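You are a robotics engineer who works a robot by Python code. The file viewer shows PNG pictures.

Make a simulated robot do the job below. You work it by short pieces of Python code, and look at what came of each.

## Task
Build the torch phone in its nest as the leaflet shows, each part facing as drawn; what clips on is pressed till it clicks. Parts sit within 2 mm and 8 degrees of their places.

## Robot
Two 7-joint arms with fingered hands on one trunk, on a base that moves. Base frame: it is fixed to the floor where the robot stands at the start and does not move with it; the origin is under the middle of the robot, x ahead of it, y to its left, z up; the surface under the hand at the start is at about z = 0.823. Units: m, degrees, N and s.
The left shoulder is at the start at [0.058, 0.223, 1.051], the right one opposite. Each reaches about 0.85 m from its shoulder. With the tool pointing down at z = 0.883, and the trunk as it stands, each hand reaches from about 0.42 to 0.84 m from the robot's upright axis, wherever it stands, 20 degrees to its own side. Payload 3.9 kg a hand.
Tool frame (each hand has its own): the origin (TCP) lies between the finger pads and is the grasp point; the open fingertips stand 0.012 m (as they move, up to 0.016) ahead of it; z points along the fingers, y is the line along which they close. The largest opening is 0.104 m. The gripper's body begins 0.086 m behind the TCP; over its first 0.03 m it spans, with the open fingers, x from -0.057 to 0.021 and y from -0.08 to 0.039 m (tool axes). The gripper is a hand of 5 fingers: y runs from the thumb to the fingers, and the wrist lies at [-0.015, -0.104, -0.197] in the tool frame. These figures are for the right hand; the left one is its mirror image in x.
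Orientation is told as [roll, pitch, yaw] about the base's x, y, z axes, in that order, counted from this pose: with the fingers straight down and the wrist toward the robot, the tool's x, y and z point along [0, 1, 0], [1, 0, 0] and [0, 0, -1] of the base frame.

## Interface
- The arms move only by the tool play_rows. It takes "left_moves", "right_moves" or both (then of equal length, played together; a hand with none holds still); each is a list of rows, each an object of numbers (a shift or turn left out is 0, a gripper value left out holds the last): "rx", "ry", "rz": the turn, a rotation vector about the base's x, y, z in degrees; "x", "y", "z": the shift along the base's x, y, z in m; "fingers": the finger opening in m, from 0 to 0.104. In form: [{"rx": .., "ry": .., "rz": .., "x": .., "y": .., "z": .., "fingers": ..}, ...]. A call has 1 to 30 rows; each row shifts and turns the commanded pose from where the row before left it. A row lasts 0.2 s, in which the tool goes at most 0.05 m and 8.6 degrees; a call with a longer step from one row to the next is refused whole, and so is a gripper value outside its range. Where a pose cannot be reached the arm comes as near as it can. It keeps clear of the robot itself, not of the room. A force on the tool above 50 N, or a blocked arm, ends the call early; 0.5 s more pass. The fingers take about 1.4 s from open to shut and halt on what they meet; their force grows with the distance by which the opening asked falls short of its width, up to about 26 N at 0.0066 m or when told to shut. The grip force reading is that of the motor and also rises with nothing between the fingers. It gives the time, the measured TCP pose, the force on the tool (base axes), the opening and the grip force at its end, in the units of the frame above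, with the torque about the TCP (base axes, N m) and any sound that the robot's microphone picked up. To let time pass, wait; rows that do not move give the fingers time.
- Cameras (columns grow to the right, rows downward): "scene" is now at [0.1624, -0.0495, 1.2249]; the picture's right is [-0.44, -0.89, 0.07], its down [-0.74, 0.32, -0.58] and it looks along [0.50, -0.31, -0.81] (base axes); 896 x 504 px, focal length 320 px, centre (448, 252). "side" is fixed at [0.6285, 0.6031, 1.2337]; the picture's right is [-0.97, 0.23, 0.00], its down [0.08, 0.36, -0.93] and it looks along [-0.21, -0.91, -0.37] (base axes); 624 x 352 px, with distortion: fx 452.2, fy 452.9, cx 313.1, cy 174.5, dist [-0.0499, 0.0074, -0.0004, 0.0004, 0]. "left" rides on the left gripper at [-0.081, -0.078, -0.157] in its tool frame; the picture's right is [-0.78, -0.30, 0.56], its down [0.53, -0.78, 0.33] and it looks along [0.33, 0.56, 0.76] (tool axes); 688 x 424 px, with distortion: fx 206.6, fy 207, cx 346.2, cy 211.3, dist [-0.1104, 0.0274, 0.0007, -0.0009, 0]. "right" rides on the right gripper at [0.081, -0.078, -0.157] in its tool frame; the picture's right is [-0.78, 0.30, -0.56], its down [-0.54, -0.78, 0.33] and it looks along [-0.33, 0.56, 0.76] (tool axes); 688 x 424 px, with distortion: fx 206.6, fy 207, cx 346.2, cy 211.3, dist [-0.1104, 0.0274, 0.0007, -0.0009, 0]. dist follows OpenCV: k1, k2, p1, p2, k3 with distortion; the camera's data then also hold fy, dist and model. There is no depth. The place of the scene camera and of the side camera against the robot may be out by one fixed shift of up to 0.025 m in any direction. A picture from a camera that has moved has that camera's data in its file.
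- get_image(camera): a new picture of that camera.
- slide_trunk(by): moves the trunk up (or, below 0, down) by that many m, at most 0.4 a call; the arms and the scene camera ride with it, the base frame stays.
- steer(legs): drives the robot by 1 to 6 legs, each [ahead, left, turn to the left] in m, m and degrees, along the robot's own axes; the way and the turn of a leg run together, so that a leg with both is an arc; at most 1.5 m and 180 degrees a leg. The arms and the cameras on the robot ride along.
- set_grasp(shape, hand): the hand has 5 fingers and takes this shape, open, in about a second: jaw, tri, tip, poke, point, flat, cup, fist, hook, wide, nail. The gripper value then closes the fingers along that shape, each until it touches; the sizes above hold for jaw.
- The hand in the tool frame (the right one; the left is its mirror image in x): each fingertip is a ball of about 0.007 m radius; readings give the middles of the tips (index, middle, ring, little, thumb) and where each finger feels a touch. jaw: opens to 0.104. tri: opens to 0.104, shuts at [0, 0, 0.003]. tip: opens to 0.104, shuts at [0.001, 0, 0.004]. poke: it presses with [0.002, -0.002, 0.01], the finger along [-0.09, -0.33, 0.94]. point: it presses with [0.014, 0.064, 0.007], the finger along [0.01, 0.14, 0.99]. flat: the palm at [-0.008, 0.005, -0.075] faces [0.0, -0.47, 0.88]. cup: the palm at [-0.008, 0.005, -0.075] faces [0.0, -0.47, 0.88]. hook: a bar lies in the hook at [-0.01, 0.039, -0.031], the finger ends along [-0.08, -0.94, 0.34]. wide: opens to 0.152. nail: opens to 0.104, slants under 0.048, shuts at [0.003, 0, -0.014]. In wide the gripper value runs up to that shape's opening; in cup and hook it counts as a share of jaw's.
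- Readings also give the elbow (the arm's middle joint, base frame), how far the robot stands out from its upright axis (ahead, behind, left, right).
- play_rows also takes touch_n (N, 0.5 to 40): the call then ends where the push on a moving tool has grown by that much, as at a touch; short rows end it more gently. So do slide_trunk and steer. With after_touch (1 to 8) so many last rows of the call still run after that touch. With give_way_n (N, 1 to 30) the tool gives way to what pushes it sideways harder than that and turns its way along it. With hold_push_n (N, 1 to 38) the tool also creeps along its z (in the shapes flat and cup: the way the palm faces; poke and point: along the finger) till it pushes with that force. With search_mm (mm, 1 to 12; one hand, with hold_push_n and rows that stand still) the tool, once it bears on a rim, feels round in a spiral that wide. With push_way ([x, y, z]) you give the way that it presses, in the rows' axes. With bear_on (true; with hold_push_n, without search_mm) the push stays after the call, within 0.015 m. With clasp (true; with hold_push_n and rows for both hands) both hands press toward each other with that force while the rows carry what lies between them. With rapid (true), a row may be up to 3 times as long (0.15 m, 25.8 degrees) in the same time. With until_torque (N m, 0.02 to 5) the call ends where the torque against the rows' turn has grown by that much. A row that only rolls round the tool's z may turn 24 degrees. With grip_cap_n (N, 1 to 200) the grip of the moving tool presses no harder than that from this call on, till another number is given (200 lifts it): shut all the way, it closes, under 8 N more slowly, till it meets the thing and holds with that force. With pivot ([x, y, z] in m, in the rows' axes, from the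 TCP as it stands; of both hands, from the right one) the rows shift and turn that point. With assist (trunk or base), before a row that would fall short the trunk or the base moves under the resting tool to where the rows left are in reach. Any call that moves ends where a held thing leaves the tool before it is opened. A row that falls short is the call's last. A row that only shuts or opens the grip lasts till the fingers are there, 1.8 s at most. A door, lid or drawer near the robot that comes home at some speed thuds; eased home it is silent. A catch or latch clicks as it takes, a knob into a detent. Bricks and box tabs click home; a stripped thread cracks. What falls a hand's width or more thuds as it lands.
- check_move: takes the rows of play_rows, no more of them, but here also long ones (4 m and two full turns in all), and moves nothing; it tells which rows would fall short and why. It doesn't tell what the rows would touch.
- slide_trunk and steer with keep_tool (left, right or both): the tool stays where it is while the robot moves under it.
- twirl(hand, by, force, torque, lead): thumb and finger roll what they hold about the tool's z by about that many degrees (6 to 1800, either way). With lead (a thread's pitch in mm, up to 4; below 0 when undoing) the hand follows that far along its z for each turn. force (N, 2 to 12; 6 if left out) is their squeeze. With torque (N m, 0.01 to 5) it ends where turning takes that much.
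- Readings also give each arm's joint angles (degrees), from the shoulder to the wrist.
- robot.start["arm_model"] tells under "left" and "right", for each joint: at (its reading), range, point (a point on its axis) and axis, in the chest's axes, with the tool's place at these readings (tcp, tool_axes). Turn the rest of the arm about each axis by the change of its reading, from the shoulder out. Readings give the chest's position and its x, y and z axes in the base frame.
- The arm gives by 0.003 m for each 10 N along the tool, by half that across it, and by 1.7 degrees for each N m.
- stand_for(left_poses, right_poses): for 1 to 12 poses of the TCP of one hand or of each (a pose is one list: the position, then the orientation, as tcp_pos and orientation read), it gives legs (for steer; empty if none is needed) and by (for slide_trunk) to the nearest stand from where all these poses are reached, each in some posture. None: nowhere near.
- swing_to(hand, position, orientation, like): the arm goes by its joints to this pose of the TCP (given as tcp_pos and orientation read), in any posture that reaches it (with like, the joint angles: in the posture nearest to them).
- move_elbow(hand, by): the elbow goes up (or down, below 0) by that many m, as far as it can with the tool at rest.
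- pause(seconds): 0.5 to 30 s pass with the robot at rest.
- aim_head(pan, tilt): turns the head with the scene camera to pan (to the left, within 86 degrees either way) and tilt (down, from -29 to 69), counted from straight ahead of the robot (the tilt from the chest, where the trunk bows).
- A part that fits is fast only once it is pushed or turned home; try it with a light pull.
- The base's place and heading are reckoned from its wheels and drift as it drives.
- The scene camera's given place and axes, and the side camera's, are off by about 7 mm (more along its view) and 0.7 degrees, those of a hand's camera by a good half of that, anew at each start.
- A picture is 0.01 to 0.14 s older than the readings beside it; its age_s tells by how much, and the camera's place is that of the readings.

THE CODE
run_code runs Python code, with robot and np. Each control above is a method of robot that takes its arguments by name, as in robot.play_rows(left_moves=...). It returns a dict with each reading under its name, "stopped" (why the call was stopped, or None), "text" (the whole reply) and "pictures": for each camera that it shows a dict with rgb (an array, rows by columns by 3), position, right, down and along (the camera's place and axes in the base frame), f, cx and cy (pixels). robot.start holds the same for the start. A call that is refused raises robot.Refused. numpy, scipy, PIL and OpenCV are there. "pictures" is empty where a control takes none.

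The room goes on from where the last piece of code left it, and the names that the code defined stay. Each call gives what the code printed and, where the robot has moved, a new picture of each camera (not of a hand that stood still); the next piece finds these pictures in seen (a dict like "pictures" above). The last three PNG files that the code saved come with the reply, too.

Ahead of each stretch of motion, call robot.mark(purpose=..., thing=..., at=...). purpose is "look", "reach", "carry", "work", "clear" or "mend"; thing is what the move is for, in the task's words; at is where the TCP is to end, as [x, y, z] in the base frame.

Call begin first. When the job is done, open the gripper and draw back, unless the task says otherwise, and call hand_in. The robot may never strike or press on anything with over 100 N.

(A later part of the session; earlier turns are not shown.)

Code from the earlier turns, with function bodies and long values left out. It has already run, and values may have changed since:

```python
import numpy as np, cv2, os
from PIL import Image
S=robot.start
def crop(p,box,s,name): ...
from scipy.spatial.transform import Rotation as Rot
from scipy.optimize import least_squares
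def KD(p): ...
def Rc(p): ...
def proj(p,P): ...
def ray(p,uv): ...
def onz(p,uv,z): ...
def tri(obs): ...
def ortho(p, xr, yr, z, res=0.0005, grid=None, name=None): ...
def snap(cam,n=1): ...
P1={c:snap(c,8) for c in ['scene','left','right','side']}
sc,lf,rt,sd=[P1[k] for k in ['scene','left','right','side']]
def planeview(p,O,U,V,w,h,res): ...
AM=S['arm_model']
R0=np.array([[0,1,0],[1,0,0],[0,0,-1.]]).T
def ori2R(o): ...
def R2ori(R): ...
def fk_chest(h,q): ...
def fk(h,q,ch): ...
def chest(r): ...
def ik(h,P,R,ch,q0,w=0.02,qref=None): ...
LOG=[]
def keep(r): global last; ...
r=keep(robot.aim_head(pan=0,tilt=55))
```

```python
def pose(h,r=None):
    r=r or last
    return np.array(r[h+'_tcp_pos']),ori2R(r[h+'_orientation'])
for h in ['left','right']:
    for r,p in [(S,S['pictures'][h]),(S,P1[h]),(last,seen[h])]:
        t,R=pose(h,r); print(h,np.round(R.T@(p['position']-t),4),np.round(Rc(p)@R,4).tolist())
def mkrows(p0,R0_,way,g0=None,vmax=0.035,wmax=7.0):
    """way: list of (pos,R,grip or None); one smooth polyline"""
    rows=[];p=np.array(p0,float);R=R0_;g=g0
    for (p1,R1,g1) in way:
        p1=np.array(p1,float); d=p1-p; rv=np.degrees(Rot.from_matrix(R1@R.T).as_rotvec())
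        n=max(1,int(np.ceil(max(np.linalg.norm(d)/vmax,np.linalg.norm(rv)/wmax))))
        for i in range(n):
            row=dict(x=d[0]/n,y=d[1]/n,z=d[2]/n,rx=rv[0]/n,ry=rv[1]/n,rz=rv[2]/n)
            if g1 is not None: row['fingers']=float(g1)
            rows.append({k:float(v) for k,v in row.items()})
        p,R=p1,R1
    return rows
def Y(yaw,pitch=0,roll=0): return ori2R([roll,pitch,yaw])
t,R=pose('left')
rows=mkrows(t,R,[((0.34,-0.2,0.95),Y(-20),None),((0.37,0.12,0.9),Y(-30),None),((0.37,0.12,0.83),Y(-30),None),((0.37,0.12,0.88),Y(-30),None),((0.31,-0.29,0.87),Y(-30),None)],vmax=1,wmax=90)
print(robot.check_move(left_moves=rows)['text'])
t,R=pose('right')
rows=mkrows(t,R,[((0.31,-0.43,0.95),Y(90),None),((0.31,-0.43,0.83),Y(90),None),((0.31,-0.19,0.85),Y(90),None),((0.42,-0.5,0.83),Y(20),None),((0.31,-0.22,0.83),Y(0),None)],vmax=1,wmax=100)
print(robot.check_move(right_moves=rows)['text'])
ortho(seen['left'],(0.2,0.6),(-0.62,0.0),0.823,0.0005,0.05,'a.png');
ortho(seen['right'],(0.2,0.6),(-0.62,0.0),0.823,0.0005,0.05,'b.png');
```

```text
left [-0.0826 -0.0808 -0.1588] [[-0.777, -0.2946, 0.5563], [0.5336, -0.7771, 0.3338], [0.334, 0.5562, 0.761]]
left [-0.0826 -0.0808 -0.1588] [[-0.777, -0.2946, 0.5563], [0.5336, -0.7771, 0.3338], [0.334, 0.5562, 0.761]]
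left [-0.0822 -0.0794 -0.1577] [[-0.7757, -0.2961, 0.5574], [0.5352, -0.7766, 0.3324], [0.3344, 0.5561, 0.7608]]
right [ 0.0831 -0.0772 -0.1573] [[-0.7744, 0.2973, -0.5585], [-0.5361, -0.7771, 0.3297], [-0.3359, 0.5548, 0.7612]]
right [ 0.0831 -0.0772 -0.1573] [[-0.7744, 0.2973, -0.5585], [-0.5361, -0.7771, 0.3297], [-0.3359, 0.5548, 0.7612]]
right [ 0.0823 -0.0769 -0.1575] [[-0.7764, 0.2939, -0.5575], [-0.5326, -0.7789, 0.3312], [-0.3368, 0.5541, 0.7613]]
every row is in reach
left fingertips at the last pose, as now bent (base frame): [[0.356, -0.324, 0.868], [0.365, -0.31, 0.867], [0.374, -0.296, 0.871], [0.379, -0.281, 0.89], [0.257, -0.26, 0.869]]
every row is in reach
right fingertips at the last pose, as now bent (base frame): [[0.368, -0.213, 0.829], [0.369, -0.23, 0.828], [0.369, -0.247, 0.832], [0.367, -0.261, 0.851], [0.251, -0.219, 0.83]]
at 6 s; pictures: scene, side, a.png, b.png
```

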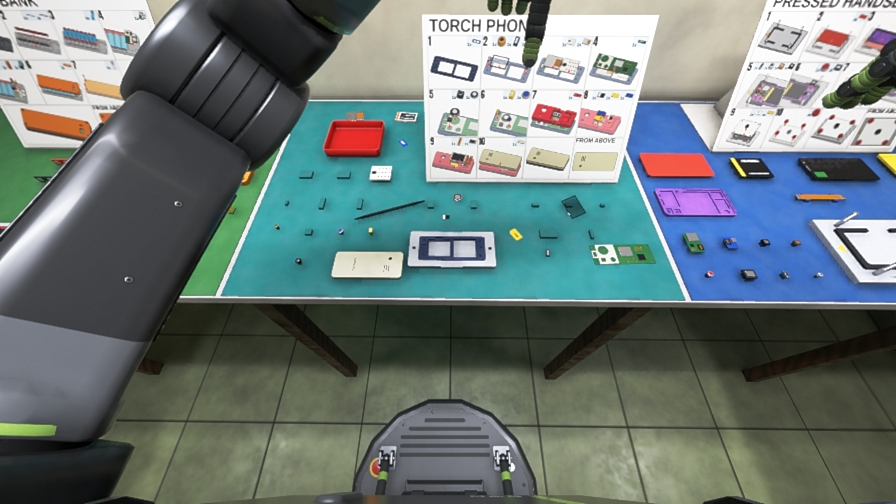

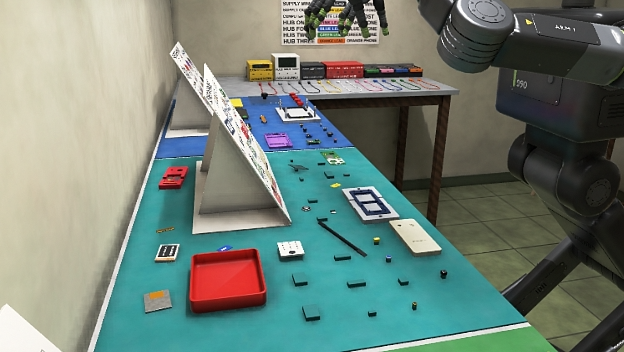

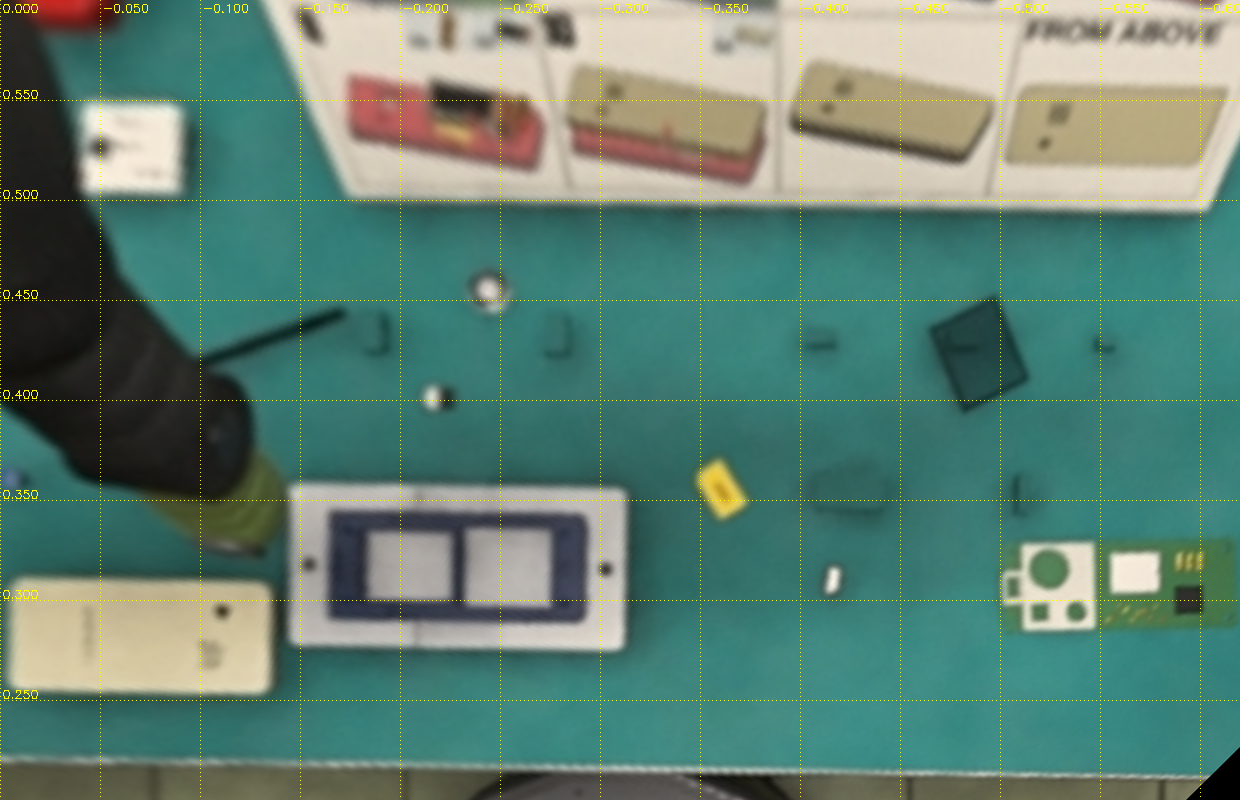

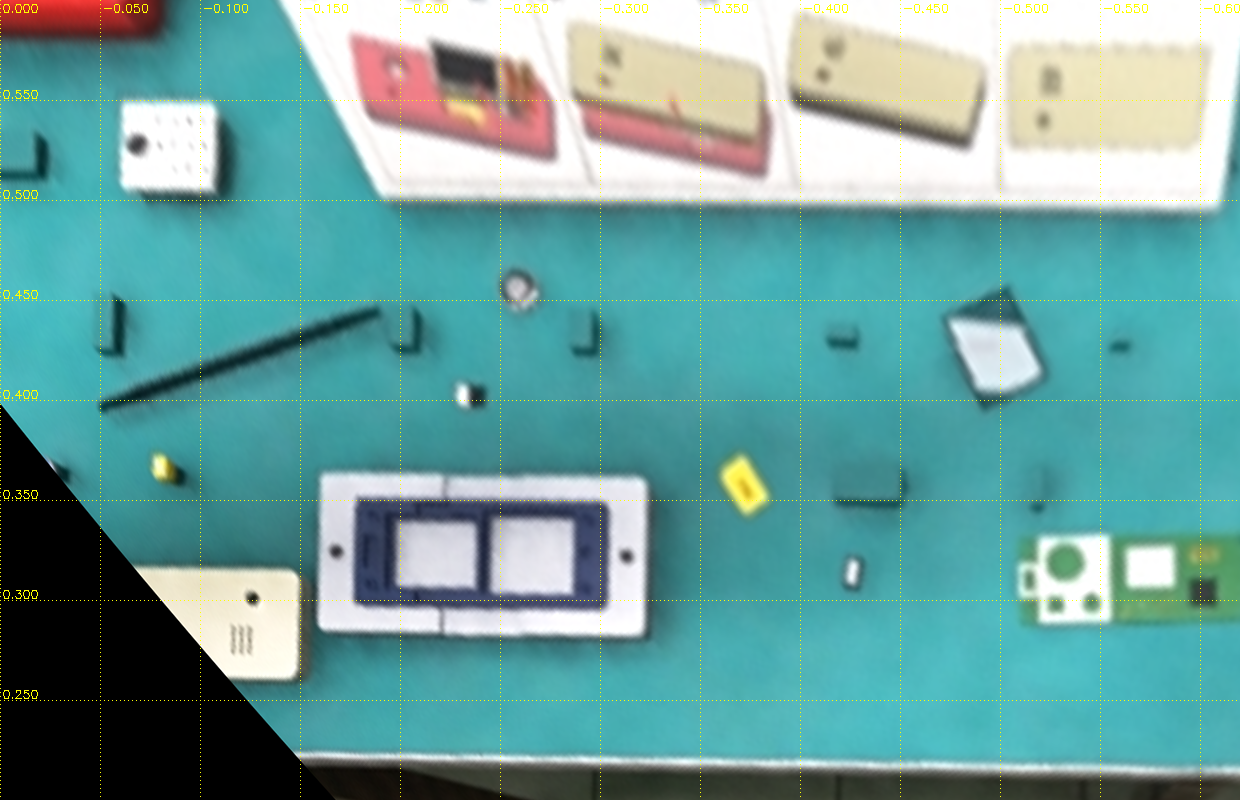

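```python
V=[]   # stored views
def store(h,n=2,tag=''):
    p=snap(h,n); p['cam']=h; p['tag']=tag; p['rd']={k:v for k,v in last.items() if k!='pictures'}; p['stand']=STAND; p['i']=len(V); V.append(p); return p
STAND=1
for h in ['left','right']: store(h,tag='top')
store('scene',tag='top')
def show(r,hs=('left','right')):
    s='t=%.1f stopped=%s'%(r['time_s'],r['stopped'])
    for h in hs: s+='\n %s pos %s ori %s F %s gap %s grip %s'%(h,r[h+'_tcp_pos'],r[h+'_orientation'],r[h+'_force'],r[h+'_finger_gap'],r[h+'_gripper_force'])
    extra=[l for l in r['text'].split('\n') if any(w in l for w in ['touch','sound','short','click','thud','heard'])]
    print(s,*extra,sep='\n ')
def resample(p0,R0_,way,n=None,vmax=0.04,wmax=7.5):
    # constant-speed rows along the polyline, corners rounded
    P=[np.array(p0,float)]+[np.array(w[0],float) for w in way]; Rs=[R0_]+[w[1] for w in way]
    L=[max(np.linalg.norm(P[i+1]-P[i])/vmax,np.degrees(Rot.from_matrix(Rs[i+1]@Rs[i].T).magnitude())/wmax,1e-6) for i in range(len(way))]
    s=np.r_[0,np.cumsum(L)]
    n=n or max(1,int(np.ceil(s[-1]-1e-6)))
    rows=[];pp,Rp=P[0],Rs[0]
    for k in range(1,n+1):
        u=s[-1]*k/n; i=min(np.searchsorted(s,u-1e-9)-1,len(way)-1); i=max(i,0); a=(u-s[i])/L[i]
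        p=P[i]+(P[i+1]-P[i])*a
        R=Rot.from_rotvec(Rot.from_matrix(Rs[i+1]@Rs[i].T).as_rotvec()*a).as_matrix()@Rs[i]
        d=p-pp; rv=np.degrees(Rot.from_matrix(R@Rp.T).as_rotvec())
        row=dict(x=d[0],y=d[1],z=d[2],rx=rv[0],ry=rv[1],rz=rv[2])
        if len(way[i])>2 and way[i][2] is not None: row['fingers']=way[i][2]
        rows.append({kk:float(v) for kk,v in row.items()}); pp,Rp=p,R
    return rows
def go(left=None,right=None,vmax=0.04,wmax=7.5,n=None,quiet=False,**kw):
    W={h:w for h,w in (('left',left),('right',right)) if w}
    n=n or max(len(resample(*pose(h),w,None,vmax,wmax)) for h,w in W.items())
    a={h+'_moves':resample(*pose(h),w,n,vmax,wmax) for h,w in W.items()}
    r=keep(robot.play_rows(**a,**kw))
    if not quiet: show(r,W.keys())
    return r
r=keep(robot.set_grasp(shape='nail',hand='left')); r=keep(robot.set_grasp(shape='nail',hand='right'))
print(r['left_fingertips'],r['right_fingertips'],r['left_finger_gap'])
for h in ['left','right']: store(h,tag='top nail')
r=go(left=[((0.34,-0.28,1.0),Y(-10),0.06)],right=[((0.26,-0.53,1.02),Y(30),0.06)])
print(r['left_fingertips'],r['right_fingertips'])
for h in ['left','right']: store(h)
```

```text
[[-0.0015, 0.058, 0.0025], [0.0094, -0.0035, -0.0467], [0.0254, -0.0067, -0.0551], [0.0367, -0.008, -0.0606], [-0.0004, -0.0602, 0.0021]] [[0.001, 0.0569, 0.0033], [-0.0092, -0.0036, -0.0448], [-0.0253, -0.0068, -0.0525], [-0.0358, -0.0099, -0.0549], [-0.0001, -0.0592, 0.0018]] 0.1036
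t=9.7 stopped=None
 left pos [0.3389, -0.2789, 1.0004] ori [0.2, 0.4, -9.7] F [-0.2, -0.2, 0.7] gap 0.0599 grip 0.1
 right pos [0.2595, -0.5291, 1.023] ori [-0.3, 0.2, 30.1] F [-0.6, 0.1, 0.0] gap 0.0599 grip 0.1
[[0.0, 0.037, -0.0046], [0.0094, -0.0035, -0.0467], [0.0254, -0.0067, -0.0551], [0.0367, -0.008, -0.0606], [-0.0001, -0.0377, -0.0059]] [[0.0003, 0.0368, -0.0055], [-0.0091, -0.0036, -0.0469], [-0.0253, -0.0069, -0.0548], [-0.037, -0.0084, -0.0624], [0.0006, -0.038, -0.0057]]
at 10 s; pictures: scene, right, left, side
```

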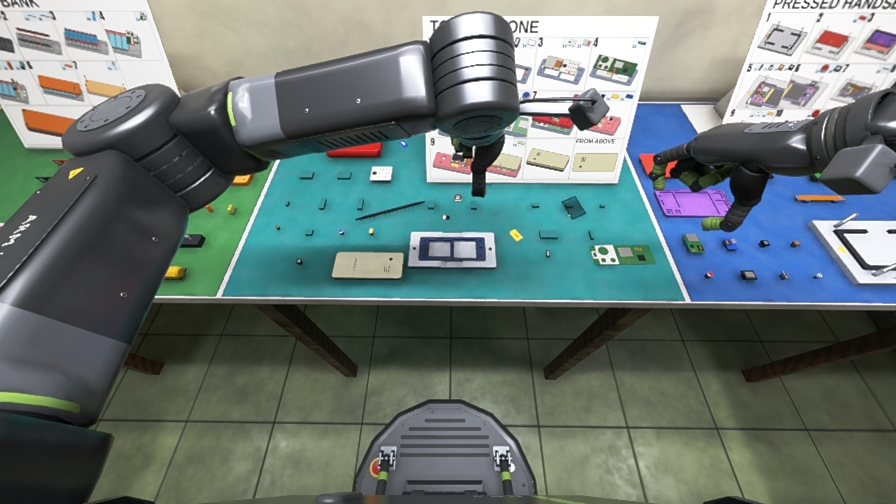

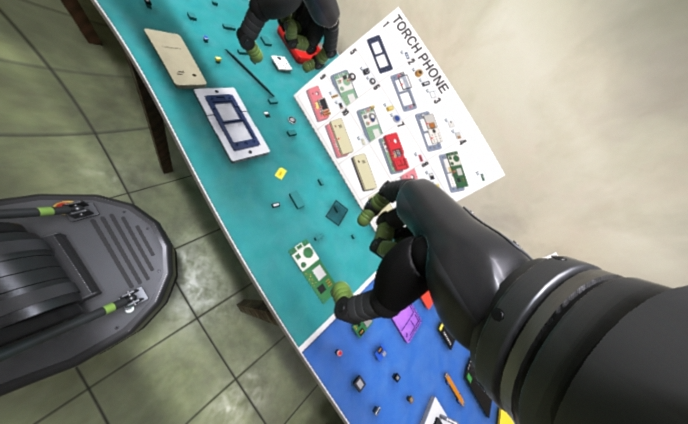

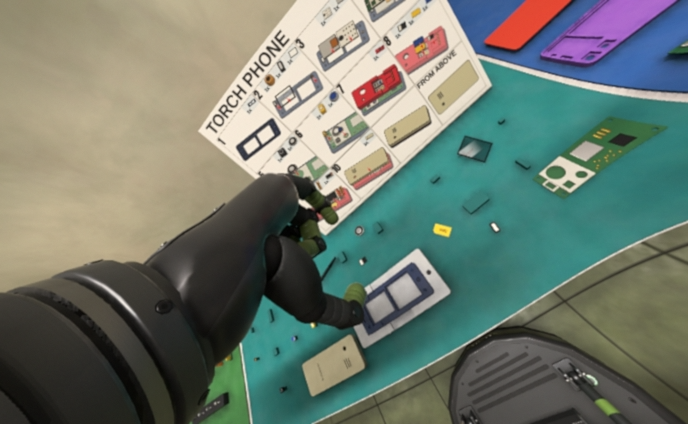

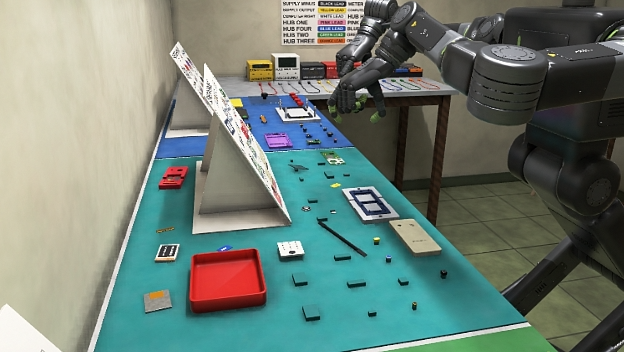

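```python
r=go(left=[((0.325,-0.17,0.895),Y(-25),0.03)],right=[((0.29,-0.47,0.93),Y(60),0.03)])
print(r['left_fingertips'],r['right_fingertips'])
for h in ['left','right']: store(h,3)
O=np.array([0.669,-0.185,1.076]);Vv=np.array([-0.5548,-0.0038,-0.832]);U=np.array([-0.01,-1,0])
Image.fromarray(planeview(V[-2],O,U,Vv,0.43,0.32,0.0003)).save('a.png')
ortho(V[-2],(0.26,0.37),(-0.33,-0.13),0.832,0.00015,0.02,'b.png');
crop(V[-1],(300,170,440,320),8,'c.png')
```

```text
t=11.2 stopped=None
 left pos [0.3237, -0.1697, 0.8946] ori [-0.2, -0.3, -25.2] F [0.2, -0.1, 0.2] gap 0.0302 grip 0.1
 right pos [0.2907, -0.4694, 0.9284] ori [0.3, -0.2, 59.9] F [-0.7, 0.1, -0.4] gap 0.0302 grip 0.0
[[-0.0016, 0.022, -0.0139], [0.0094, -0.0035, -0.0467], [0.0254, -0.0067, -0.0551], [0.0363, -0.0081, -0.0621], [-0.0027, -0.0232, -0.0153]] [[0.0016, 0.022, -0.0141], [-0.0091, -0.0036, -0.0469], [-0.0249, -0.0069, -0.056], [-0.0361, -0.0075, -0.0614], [0.0023, -0.0222, -0.0166]]
at 11 s; pictures: scene, right, left, side, a.png, b.png, c.png
```

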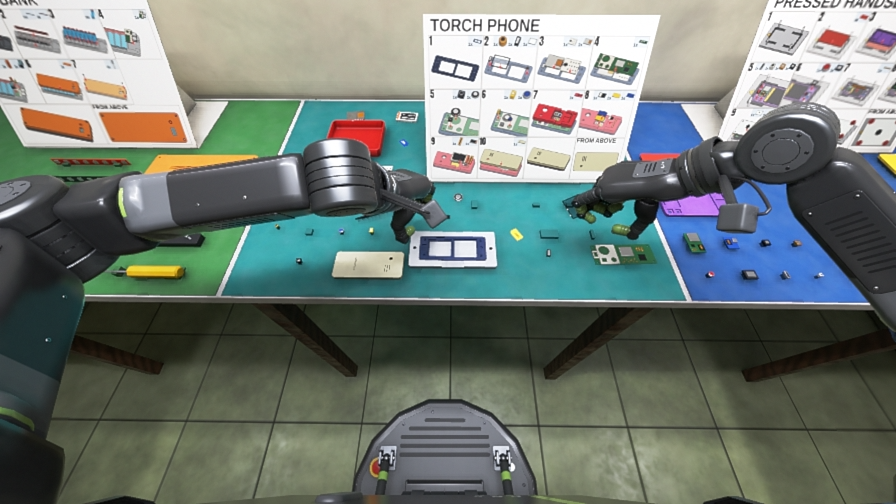

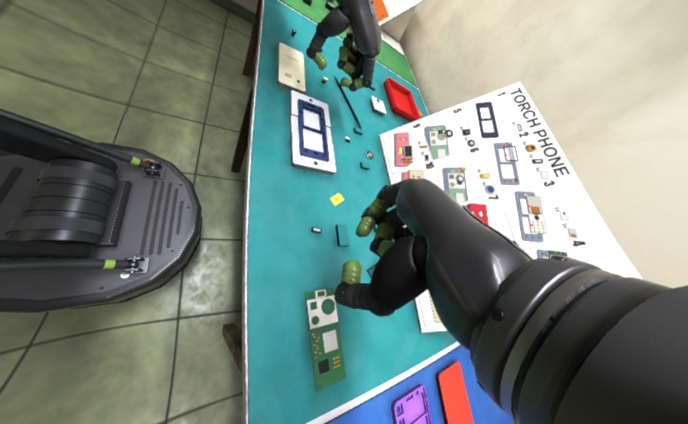

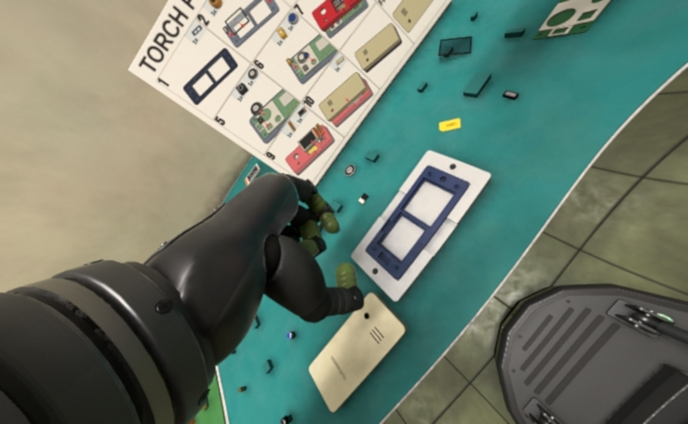

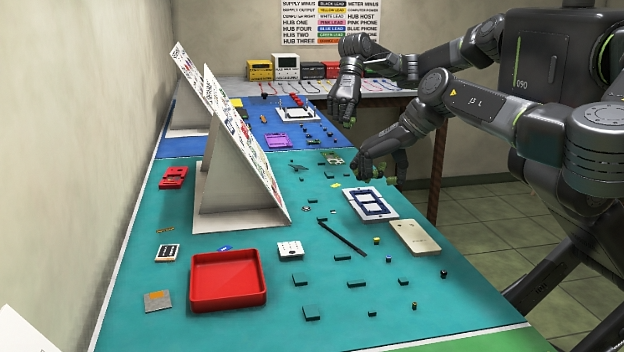

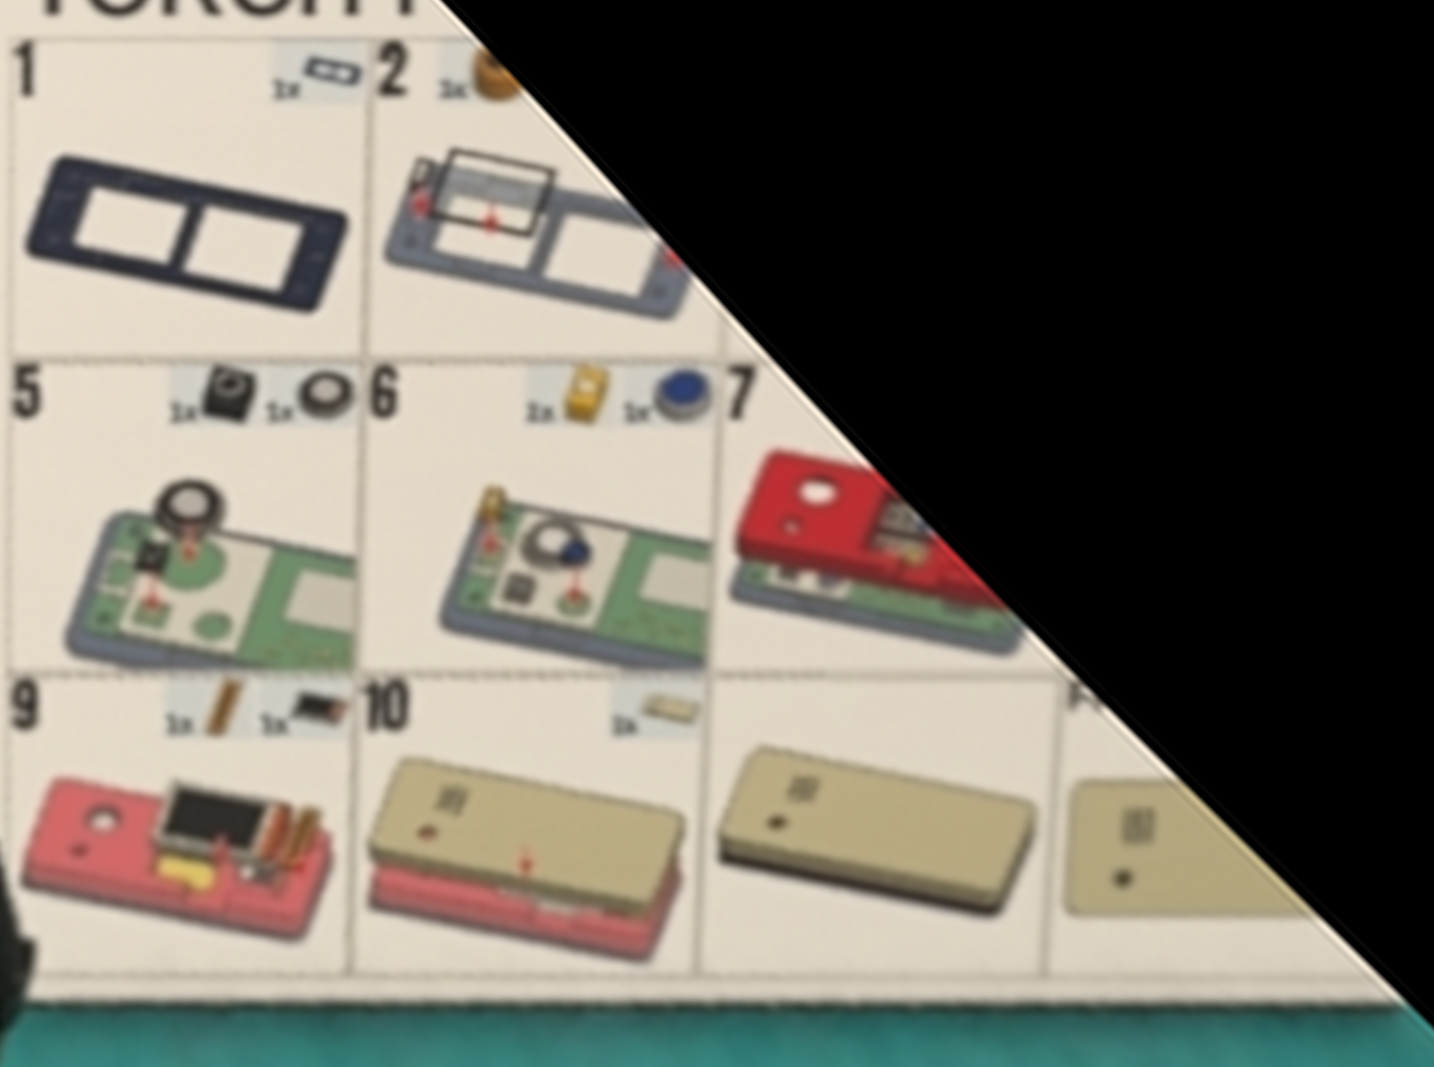

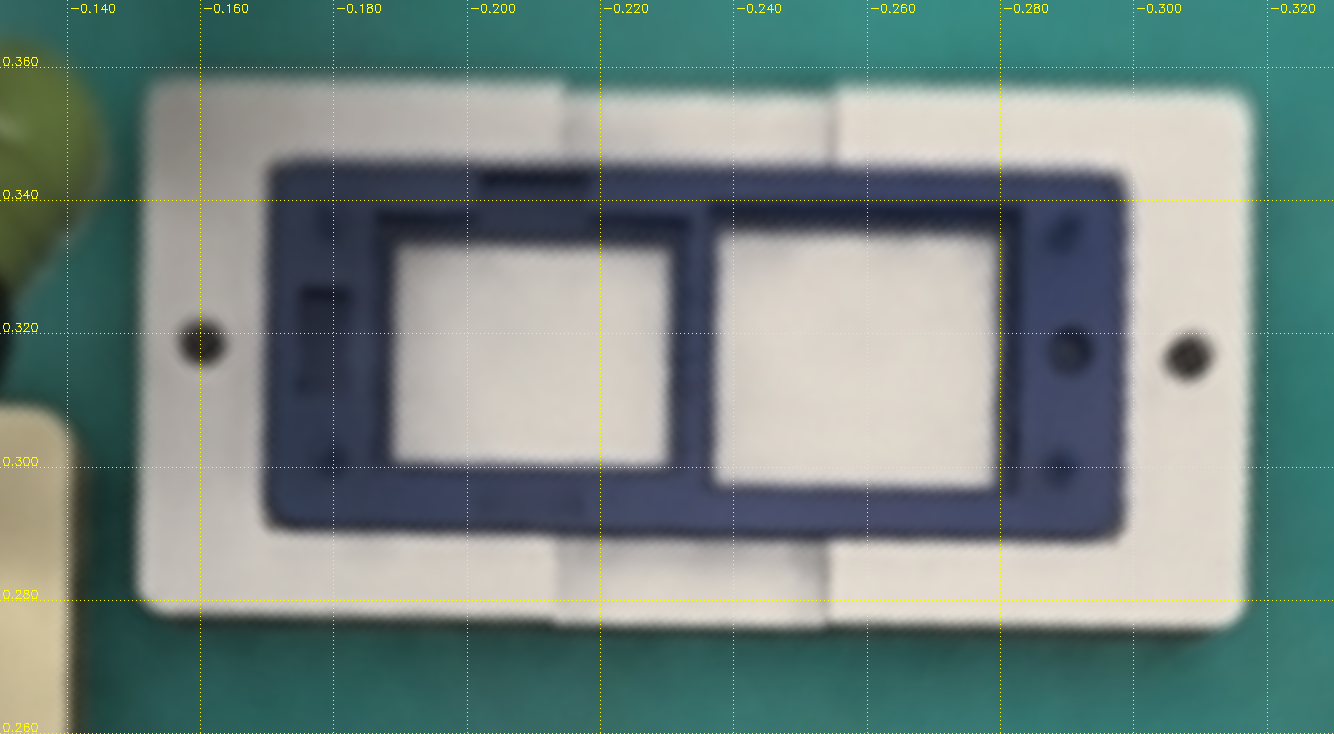

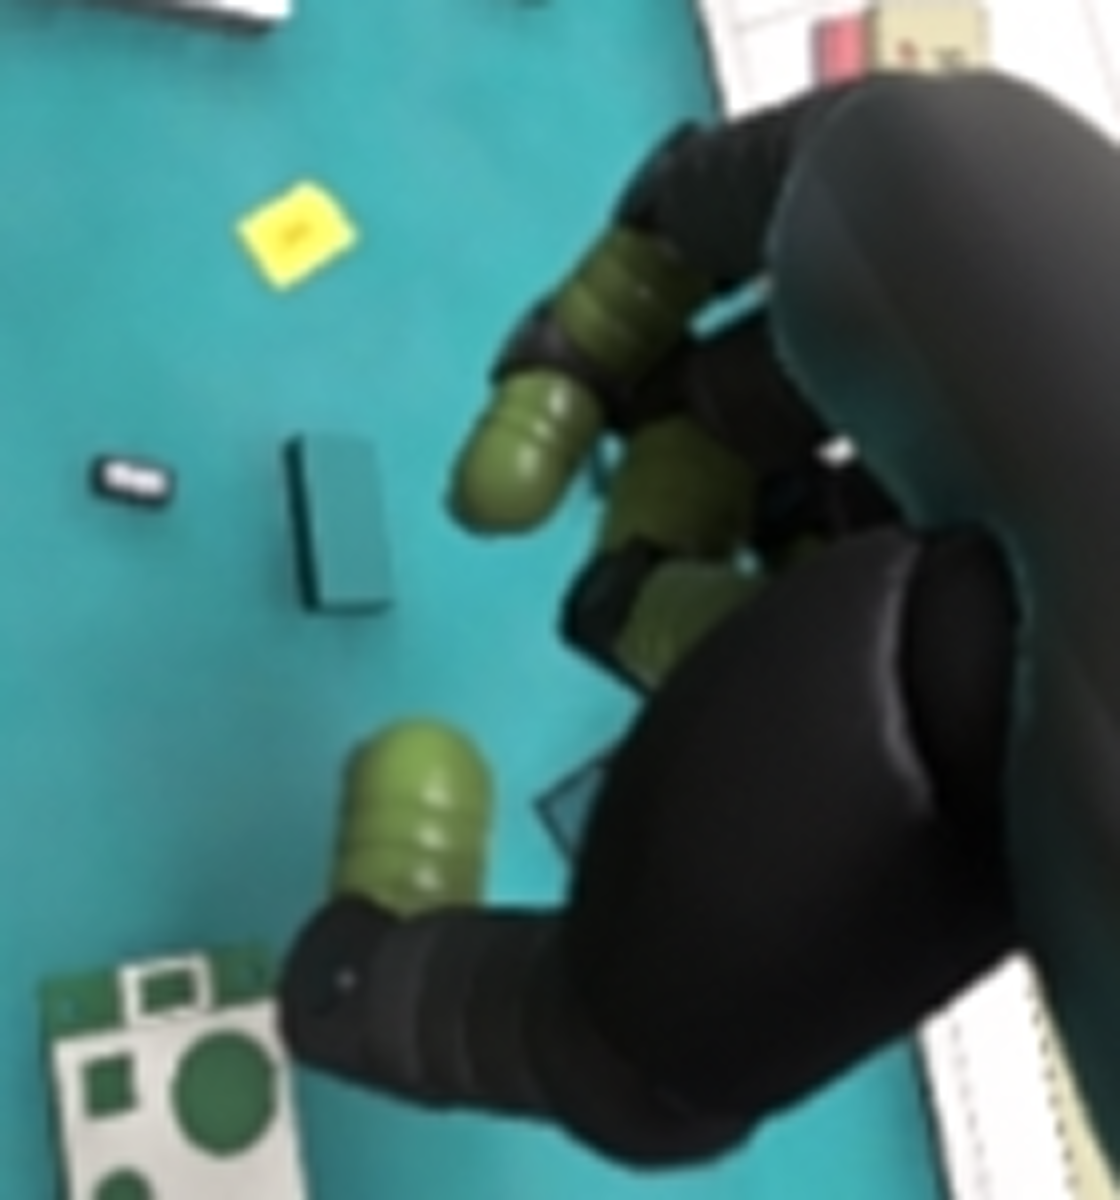

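```python
r=go(left=[((0.345,-0.02,0.885),Y(-42),0.022)],right=[((0.305,-0.43,0.885),Y(80),0.018)])
for h in ['left','right']: store(h,3)
r=go(left=[((0.365,0.115,0.865),Y(-60),0.016)])
print(r['left_fingertips'],r['right_fingertips'])
store('left',3); store('scene',2)
crop(V[-2],(280,170,420,320),8,'a.png')
crop(V[-3],(280,170,420,320),8,'b.png')
```

```text
t=13.3 stopped=None
 left pos [0.3458, -0.0217, 0.8854] ori [0.0, 0.0, -42.0] F [-0.3, 0.3, -0.5] gap 0.0226 grip 0.1
 right pos [0.3072, -0.4294, 0.8846] ori [-0.2, -0.1, 80.2] F [-0.4, -0.7, -0.5] gap 0.0173 grip 0.1
t=15.1 stopped=None
 left pos [0.3645, 0.1152, 0.8642] ori [-0.3, -0.1, -60.1] F [0.4, -0.4, -1.4] gap 0.0153 grip 0.1
[[-0.0027, 0.0151, -0.0126], [0.009, -0.0043, -0.0479], [0.0253, -0.0072, -0.0554], [0.0363, -0.0081, -0.0621], [-0.0035, -0.0157, -0.015]] [[0.003, 0.0162, -0.0132], [-0.0091, -0.0036, -0.0469], [-0.0249, -0.0069, -0.056], [-0.0363, -0.008, -0.0618], [0.0022, -0.0161, -0.0152]]
at 15 s; pictures: scene, right, left, side, a.png, b.png
```

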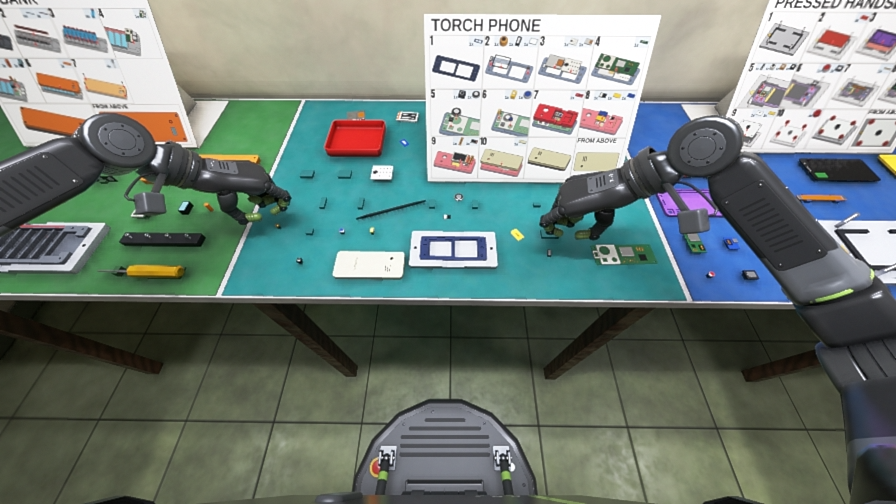

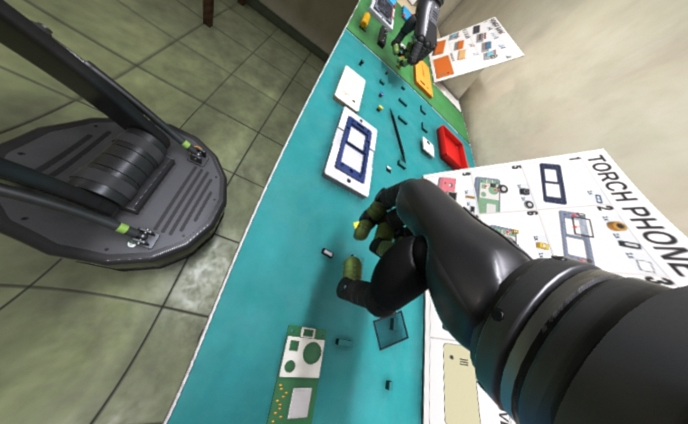

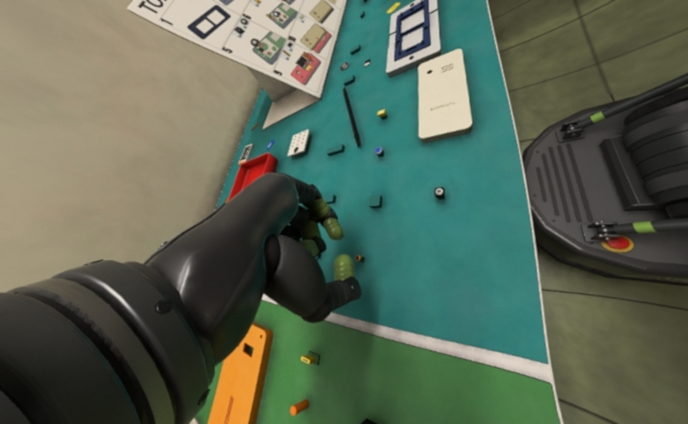

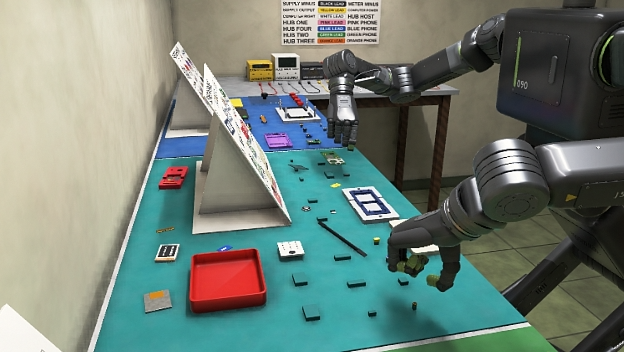

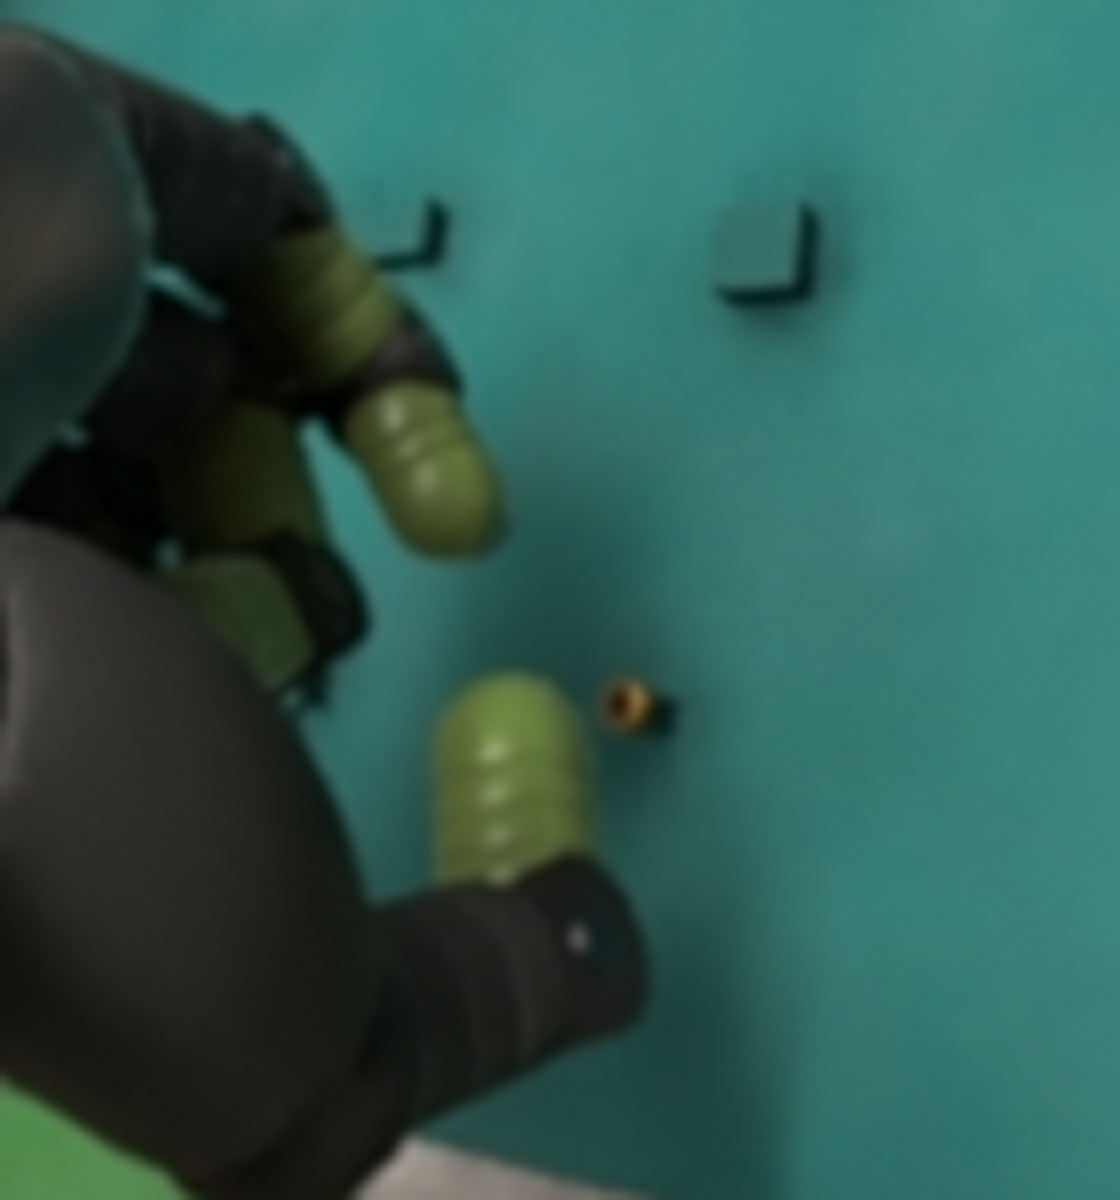

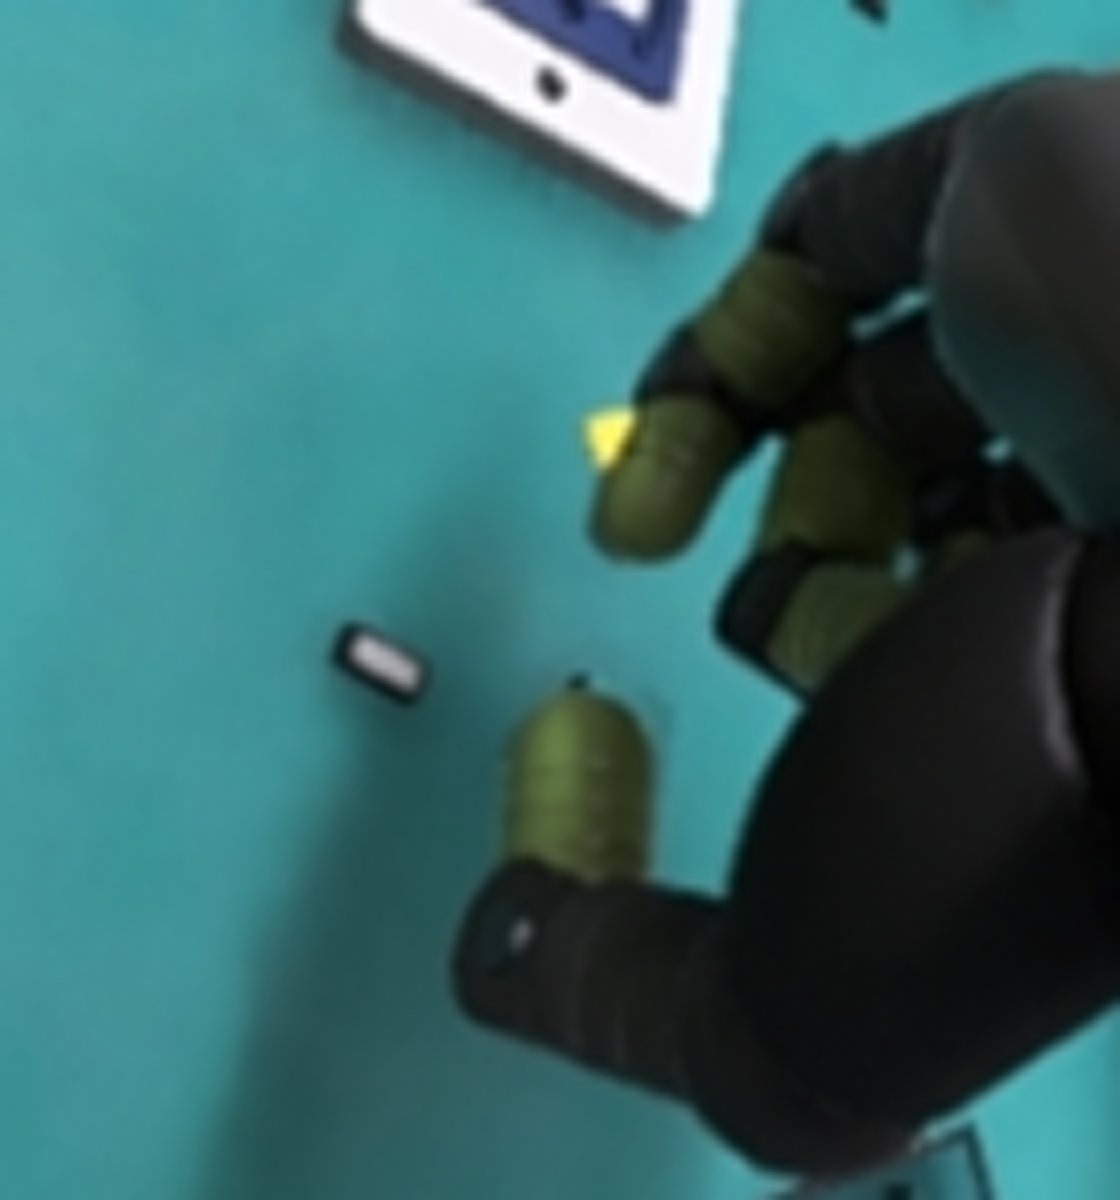

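```python
CAL={c:np.zeros(6) for c in ['left','right','scene','side']}
def cam(p,cal=None,dv=None):
    """corrected copy of a picture's camera: cal=(rotvec in cam axes, shift in cam axes), dv=per-view (base axes)"""
    c=CAL[p['cam']] if cal is None else cal
    dv=p.get('dv',np.zeros(6)) if dv is None else dv
    R=Rc(p).T  # columns cam axes
    pos=p['position']+R@c[3:]+dv[3:]
    R=Rot.from_rotvec(dv[:3]).as_matrix()@R@Rot.from_rotvec(c[:3]).as_matrix()
    q=dict(p); q['position']=pos; q['right'],q['down'],q['along']=R.T; return q
def handmask(p):
    if p['cam'] not in('left','right'): return np.zeros(p['rgb'].shape[:2],np.uint8)
    poly=np.array([[0,290],[75,255],[135,255],[190,215],[255,168],[300,170],[335,195],[352,235],[368,300],[310,328],[262,305],[222,372],[215,424],[0,424]])
    if p['cam']=='right': poly=poly*[-1,1]+[692,0]
    m=np.zeros(p['rgb'].shape[:2],np.uint8); cv2.fillPoly(m,[poly.astype(np.int32)],1); return m
def patch(q,X,U,Vv,half,res):
    g=np.arange(-half,half+res/2,res); u,v=np.meshgrid(g,g)
    uv=np.nan_to_num(proj(q,X+u[...,None]*U+v[...,None]*Vv),nan=-100).astype(np.float32)
    return cv2.remap(q['rgbf'],uv[...,0],uv[...,1],cv2.INTER_CUBIC),uv
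UH,VH=np.array([0,-1.,0]),np.array([-1.,0,0])
def quality(q,F):
    X=F['X']; uv=proj(q,np.array([X,X+F['U']*1e-3,X+F['V']*1e-3]))
    if np.isnan(uv).any(): return 0
    v=X-q['position']; 
    if (v@q['along'])/np.linalg.norm(v)<0.45: return 0
    J=np.array([uv[1]-uv[0],uv[2]-uv[0]]); s=np.linalg.svd(J)[1]
    h=F['h']; c=proj(q,np.array([X+a*h*F['U']+b*h*F['V'] for a in(-1,0,1) for b in(-1,0,1)]))
    H,W=q['rgb'].shape[:2]
    if (c<2).any() or (c[:,0]>W-3).any() or (c[:,1]>H-3).any(): return 0
    if 'mask' not in q: q['mask']=handmask(q)
    if q['mask'][c[:,1].astype(int),c[:,0].astype(int)].any(): return 0
    n=np.cross(F['U'],F['V']); cosv=abs(v@n)/np.linalg.norm(v)
    return s[1] if cosv>0.4 else 0
def nrm(im):
    g=im.astype(np.float32); return g-g.mean((0,1))
def match(q,F,search,thr=0.85):
    res=F['res']; h=F['h']
    im,_=patch(q,F['X'],F['U'],F['V'],h+round(search/res)*res,res)
    T=F['T']
    c=cv2.matchTemplate(im.mean(2) if F.get('gray',1) else im,T.mean(2) if F.get('gray',1) else T,cv2.TM_CCOEFF_NORMED)
    i,j=np.unravel_index(np.argmax(c),c.shape)
    if c[i,j]<thr or i in(0,c.shape[0]-1) or j in(0,c.shape[1]-1): return None
    w=c[i-1:i+2,j-1:j+2].astype(float)
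    gx=np.array([(w[1,2]-w[1,0])/2,(w[2,1]-w[0,1])/2]); Hh=np.array([[w[1,2]+w[1,0]-2*w[1,1],(w[2,2]+w[0,0]-w[0,2]-w[2,0])/4],[0,w[2,1]+w[0,1]-2*w[1,1]]]);Hh[1,0]=Hh[0,1]
    d=-np.linalg.solve(Hh,gx)
    if np.abs(d).max()>1.5: return None
    m=(c.shape[0]-1)/2
    Xp=F['X']+((j+d[0]-m)*F['U']+(i+d[1]-m)*F['V'])*res
    return proj(q,Xp),c[i,j]
FE={}
def addF(name,X,h,U=UH,Vv=VH,res=0.00025,ref=None,gray=1):
    FE[name]=dict(X=np.array(X,float),h=round(h/res)*res,U=U,V=Vv,res=res,ref=ref,gray=gray)
def setref(F,views):
    if F['ref'] is None:
        qs=[quality(cam(p),F)*(1 if p['cam']!='scene' else .8) for p in views]
        if max(qs)==0: return False
        F['ref']=views[int(np.argmax(qs))]['i']
    q=cam(V[F['ref']]); F['T']=patch(q,F['X'],F['U'],F['V'],F['h'],F['res'])[0]; F['uv0']=proj(q,F['X']); return True
print([(p['i'],p['cam'],p['tag']) for p in V])
ortho(cam(V[7]),(0.24,0.56),(-0.63,0.15),0.83,0.0005,0.05,'a.png');
ortho(cam(V[9]),(0.24,0.56),(-0.63,0.15),0.83,0.0005,0.05,'b.png');
ortho(cam(V[8]),(0.24,0.56),(-0.63,0.15),0.83,0.0005,0.05,'c.png');
```

```text
[(0, 'left', 'top'), (1, 'right', 'top'), (2, 'scene', 'top'), (3, 'left', 'top nail'), (4, 'right', 'top nail'), (5, 'left', ''), (6, 'right', ''), (7, 'left', ''), (8, 'right', ''), (9, 'left', ''), (10, 'right', ''), (11, 'left', ''), (12, 'scene', '')]
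at 15 s; pictures: a.png, b.png, c.png
```

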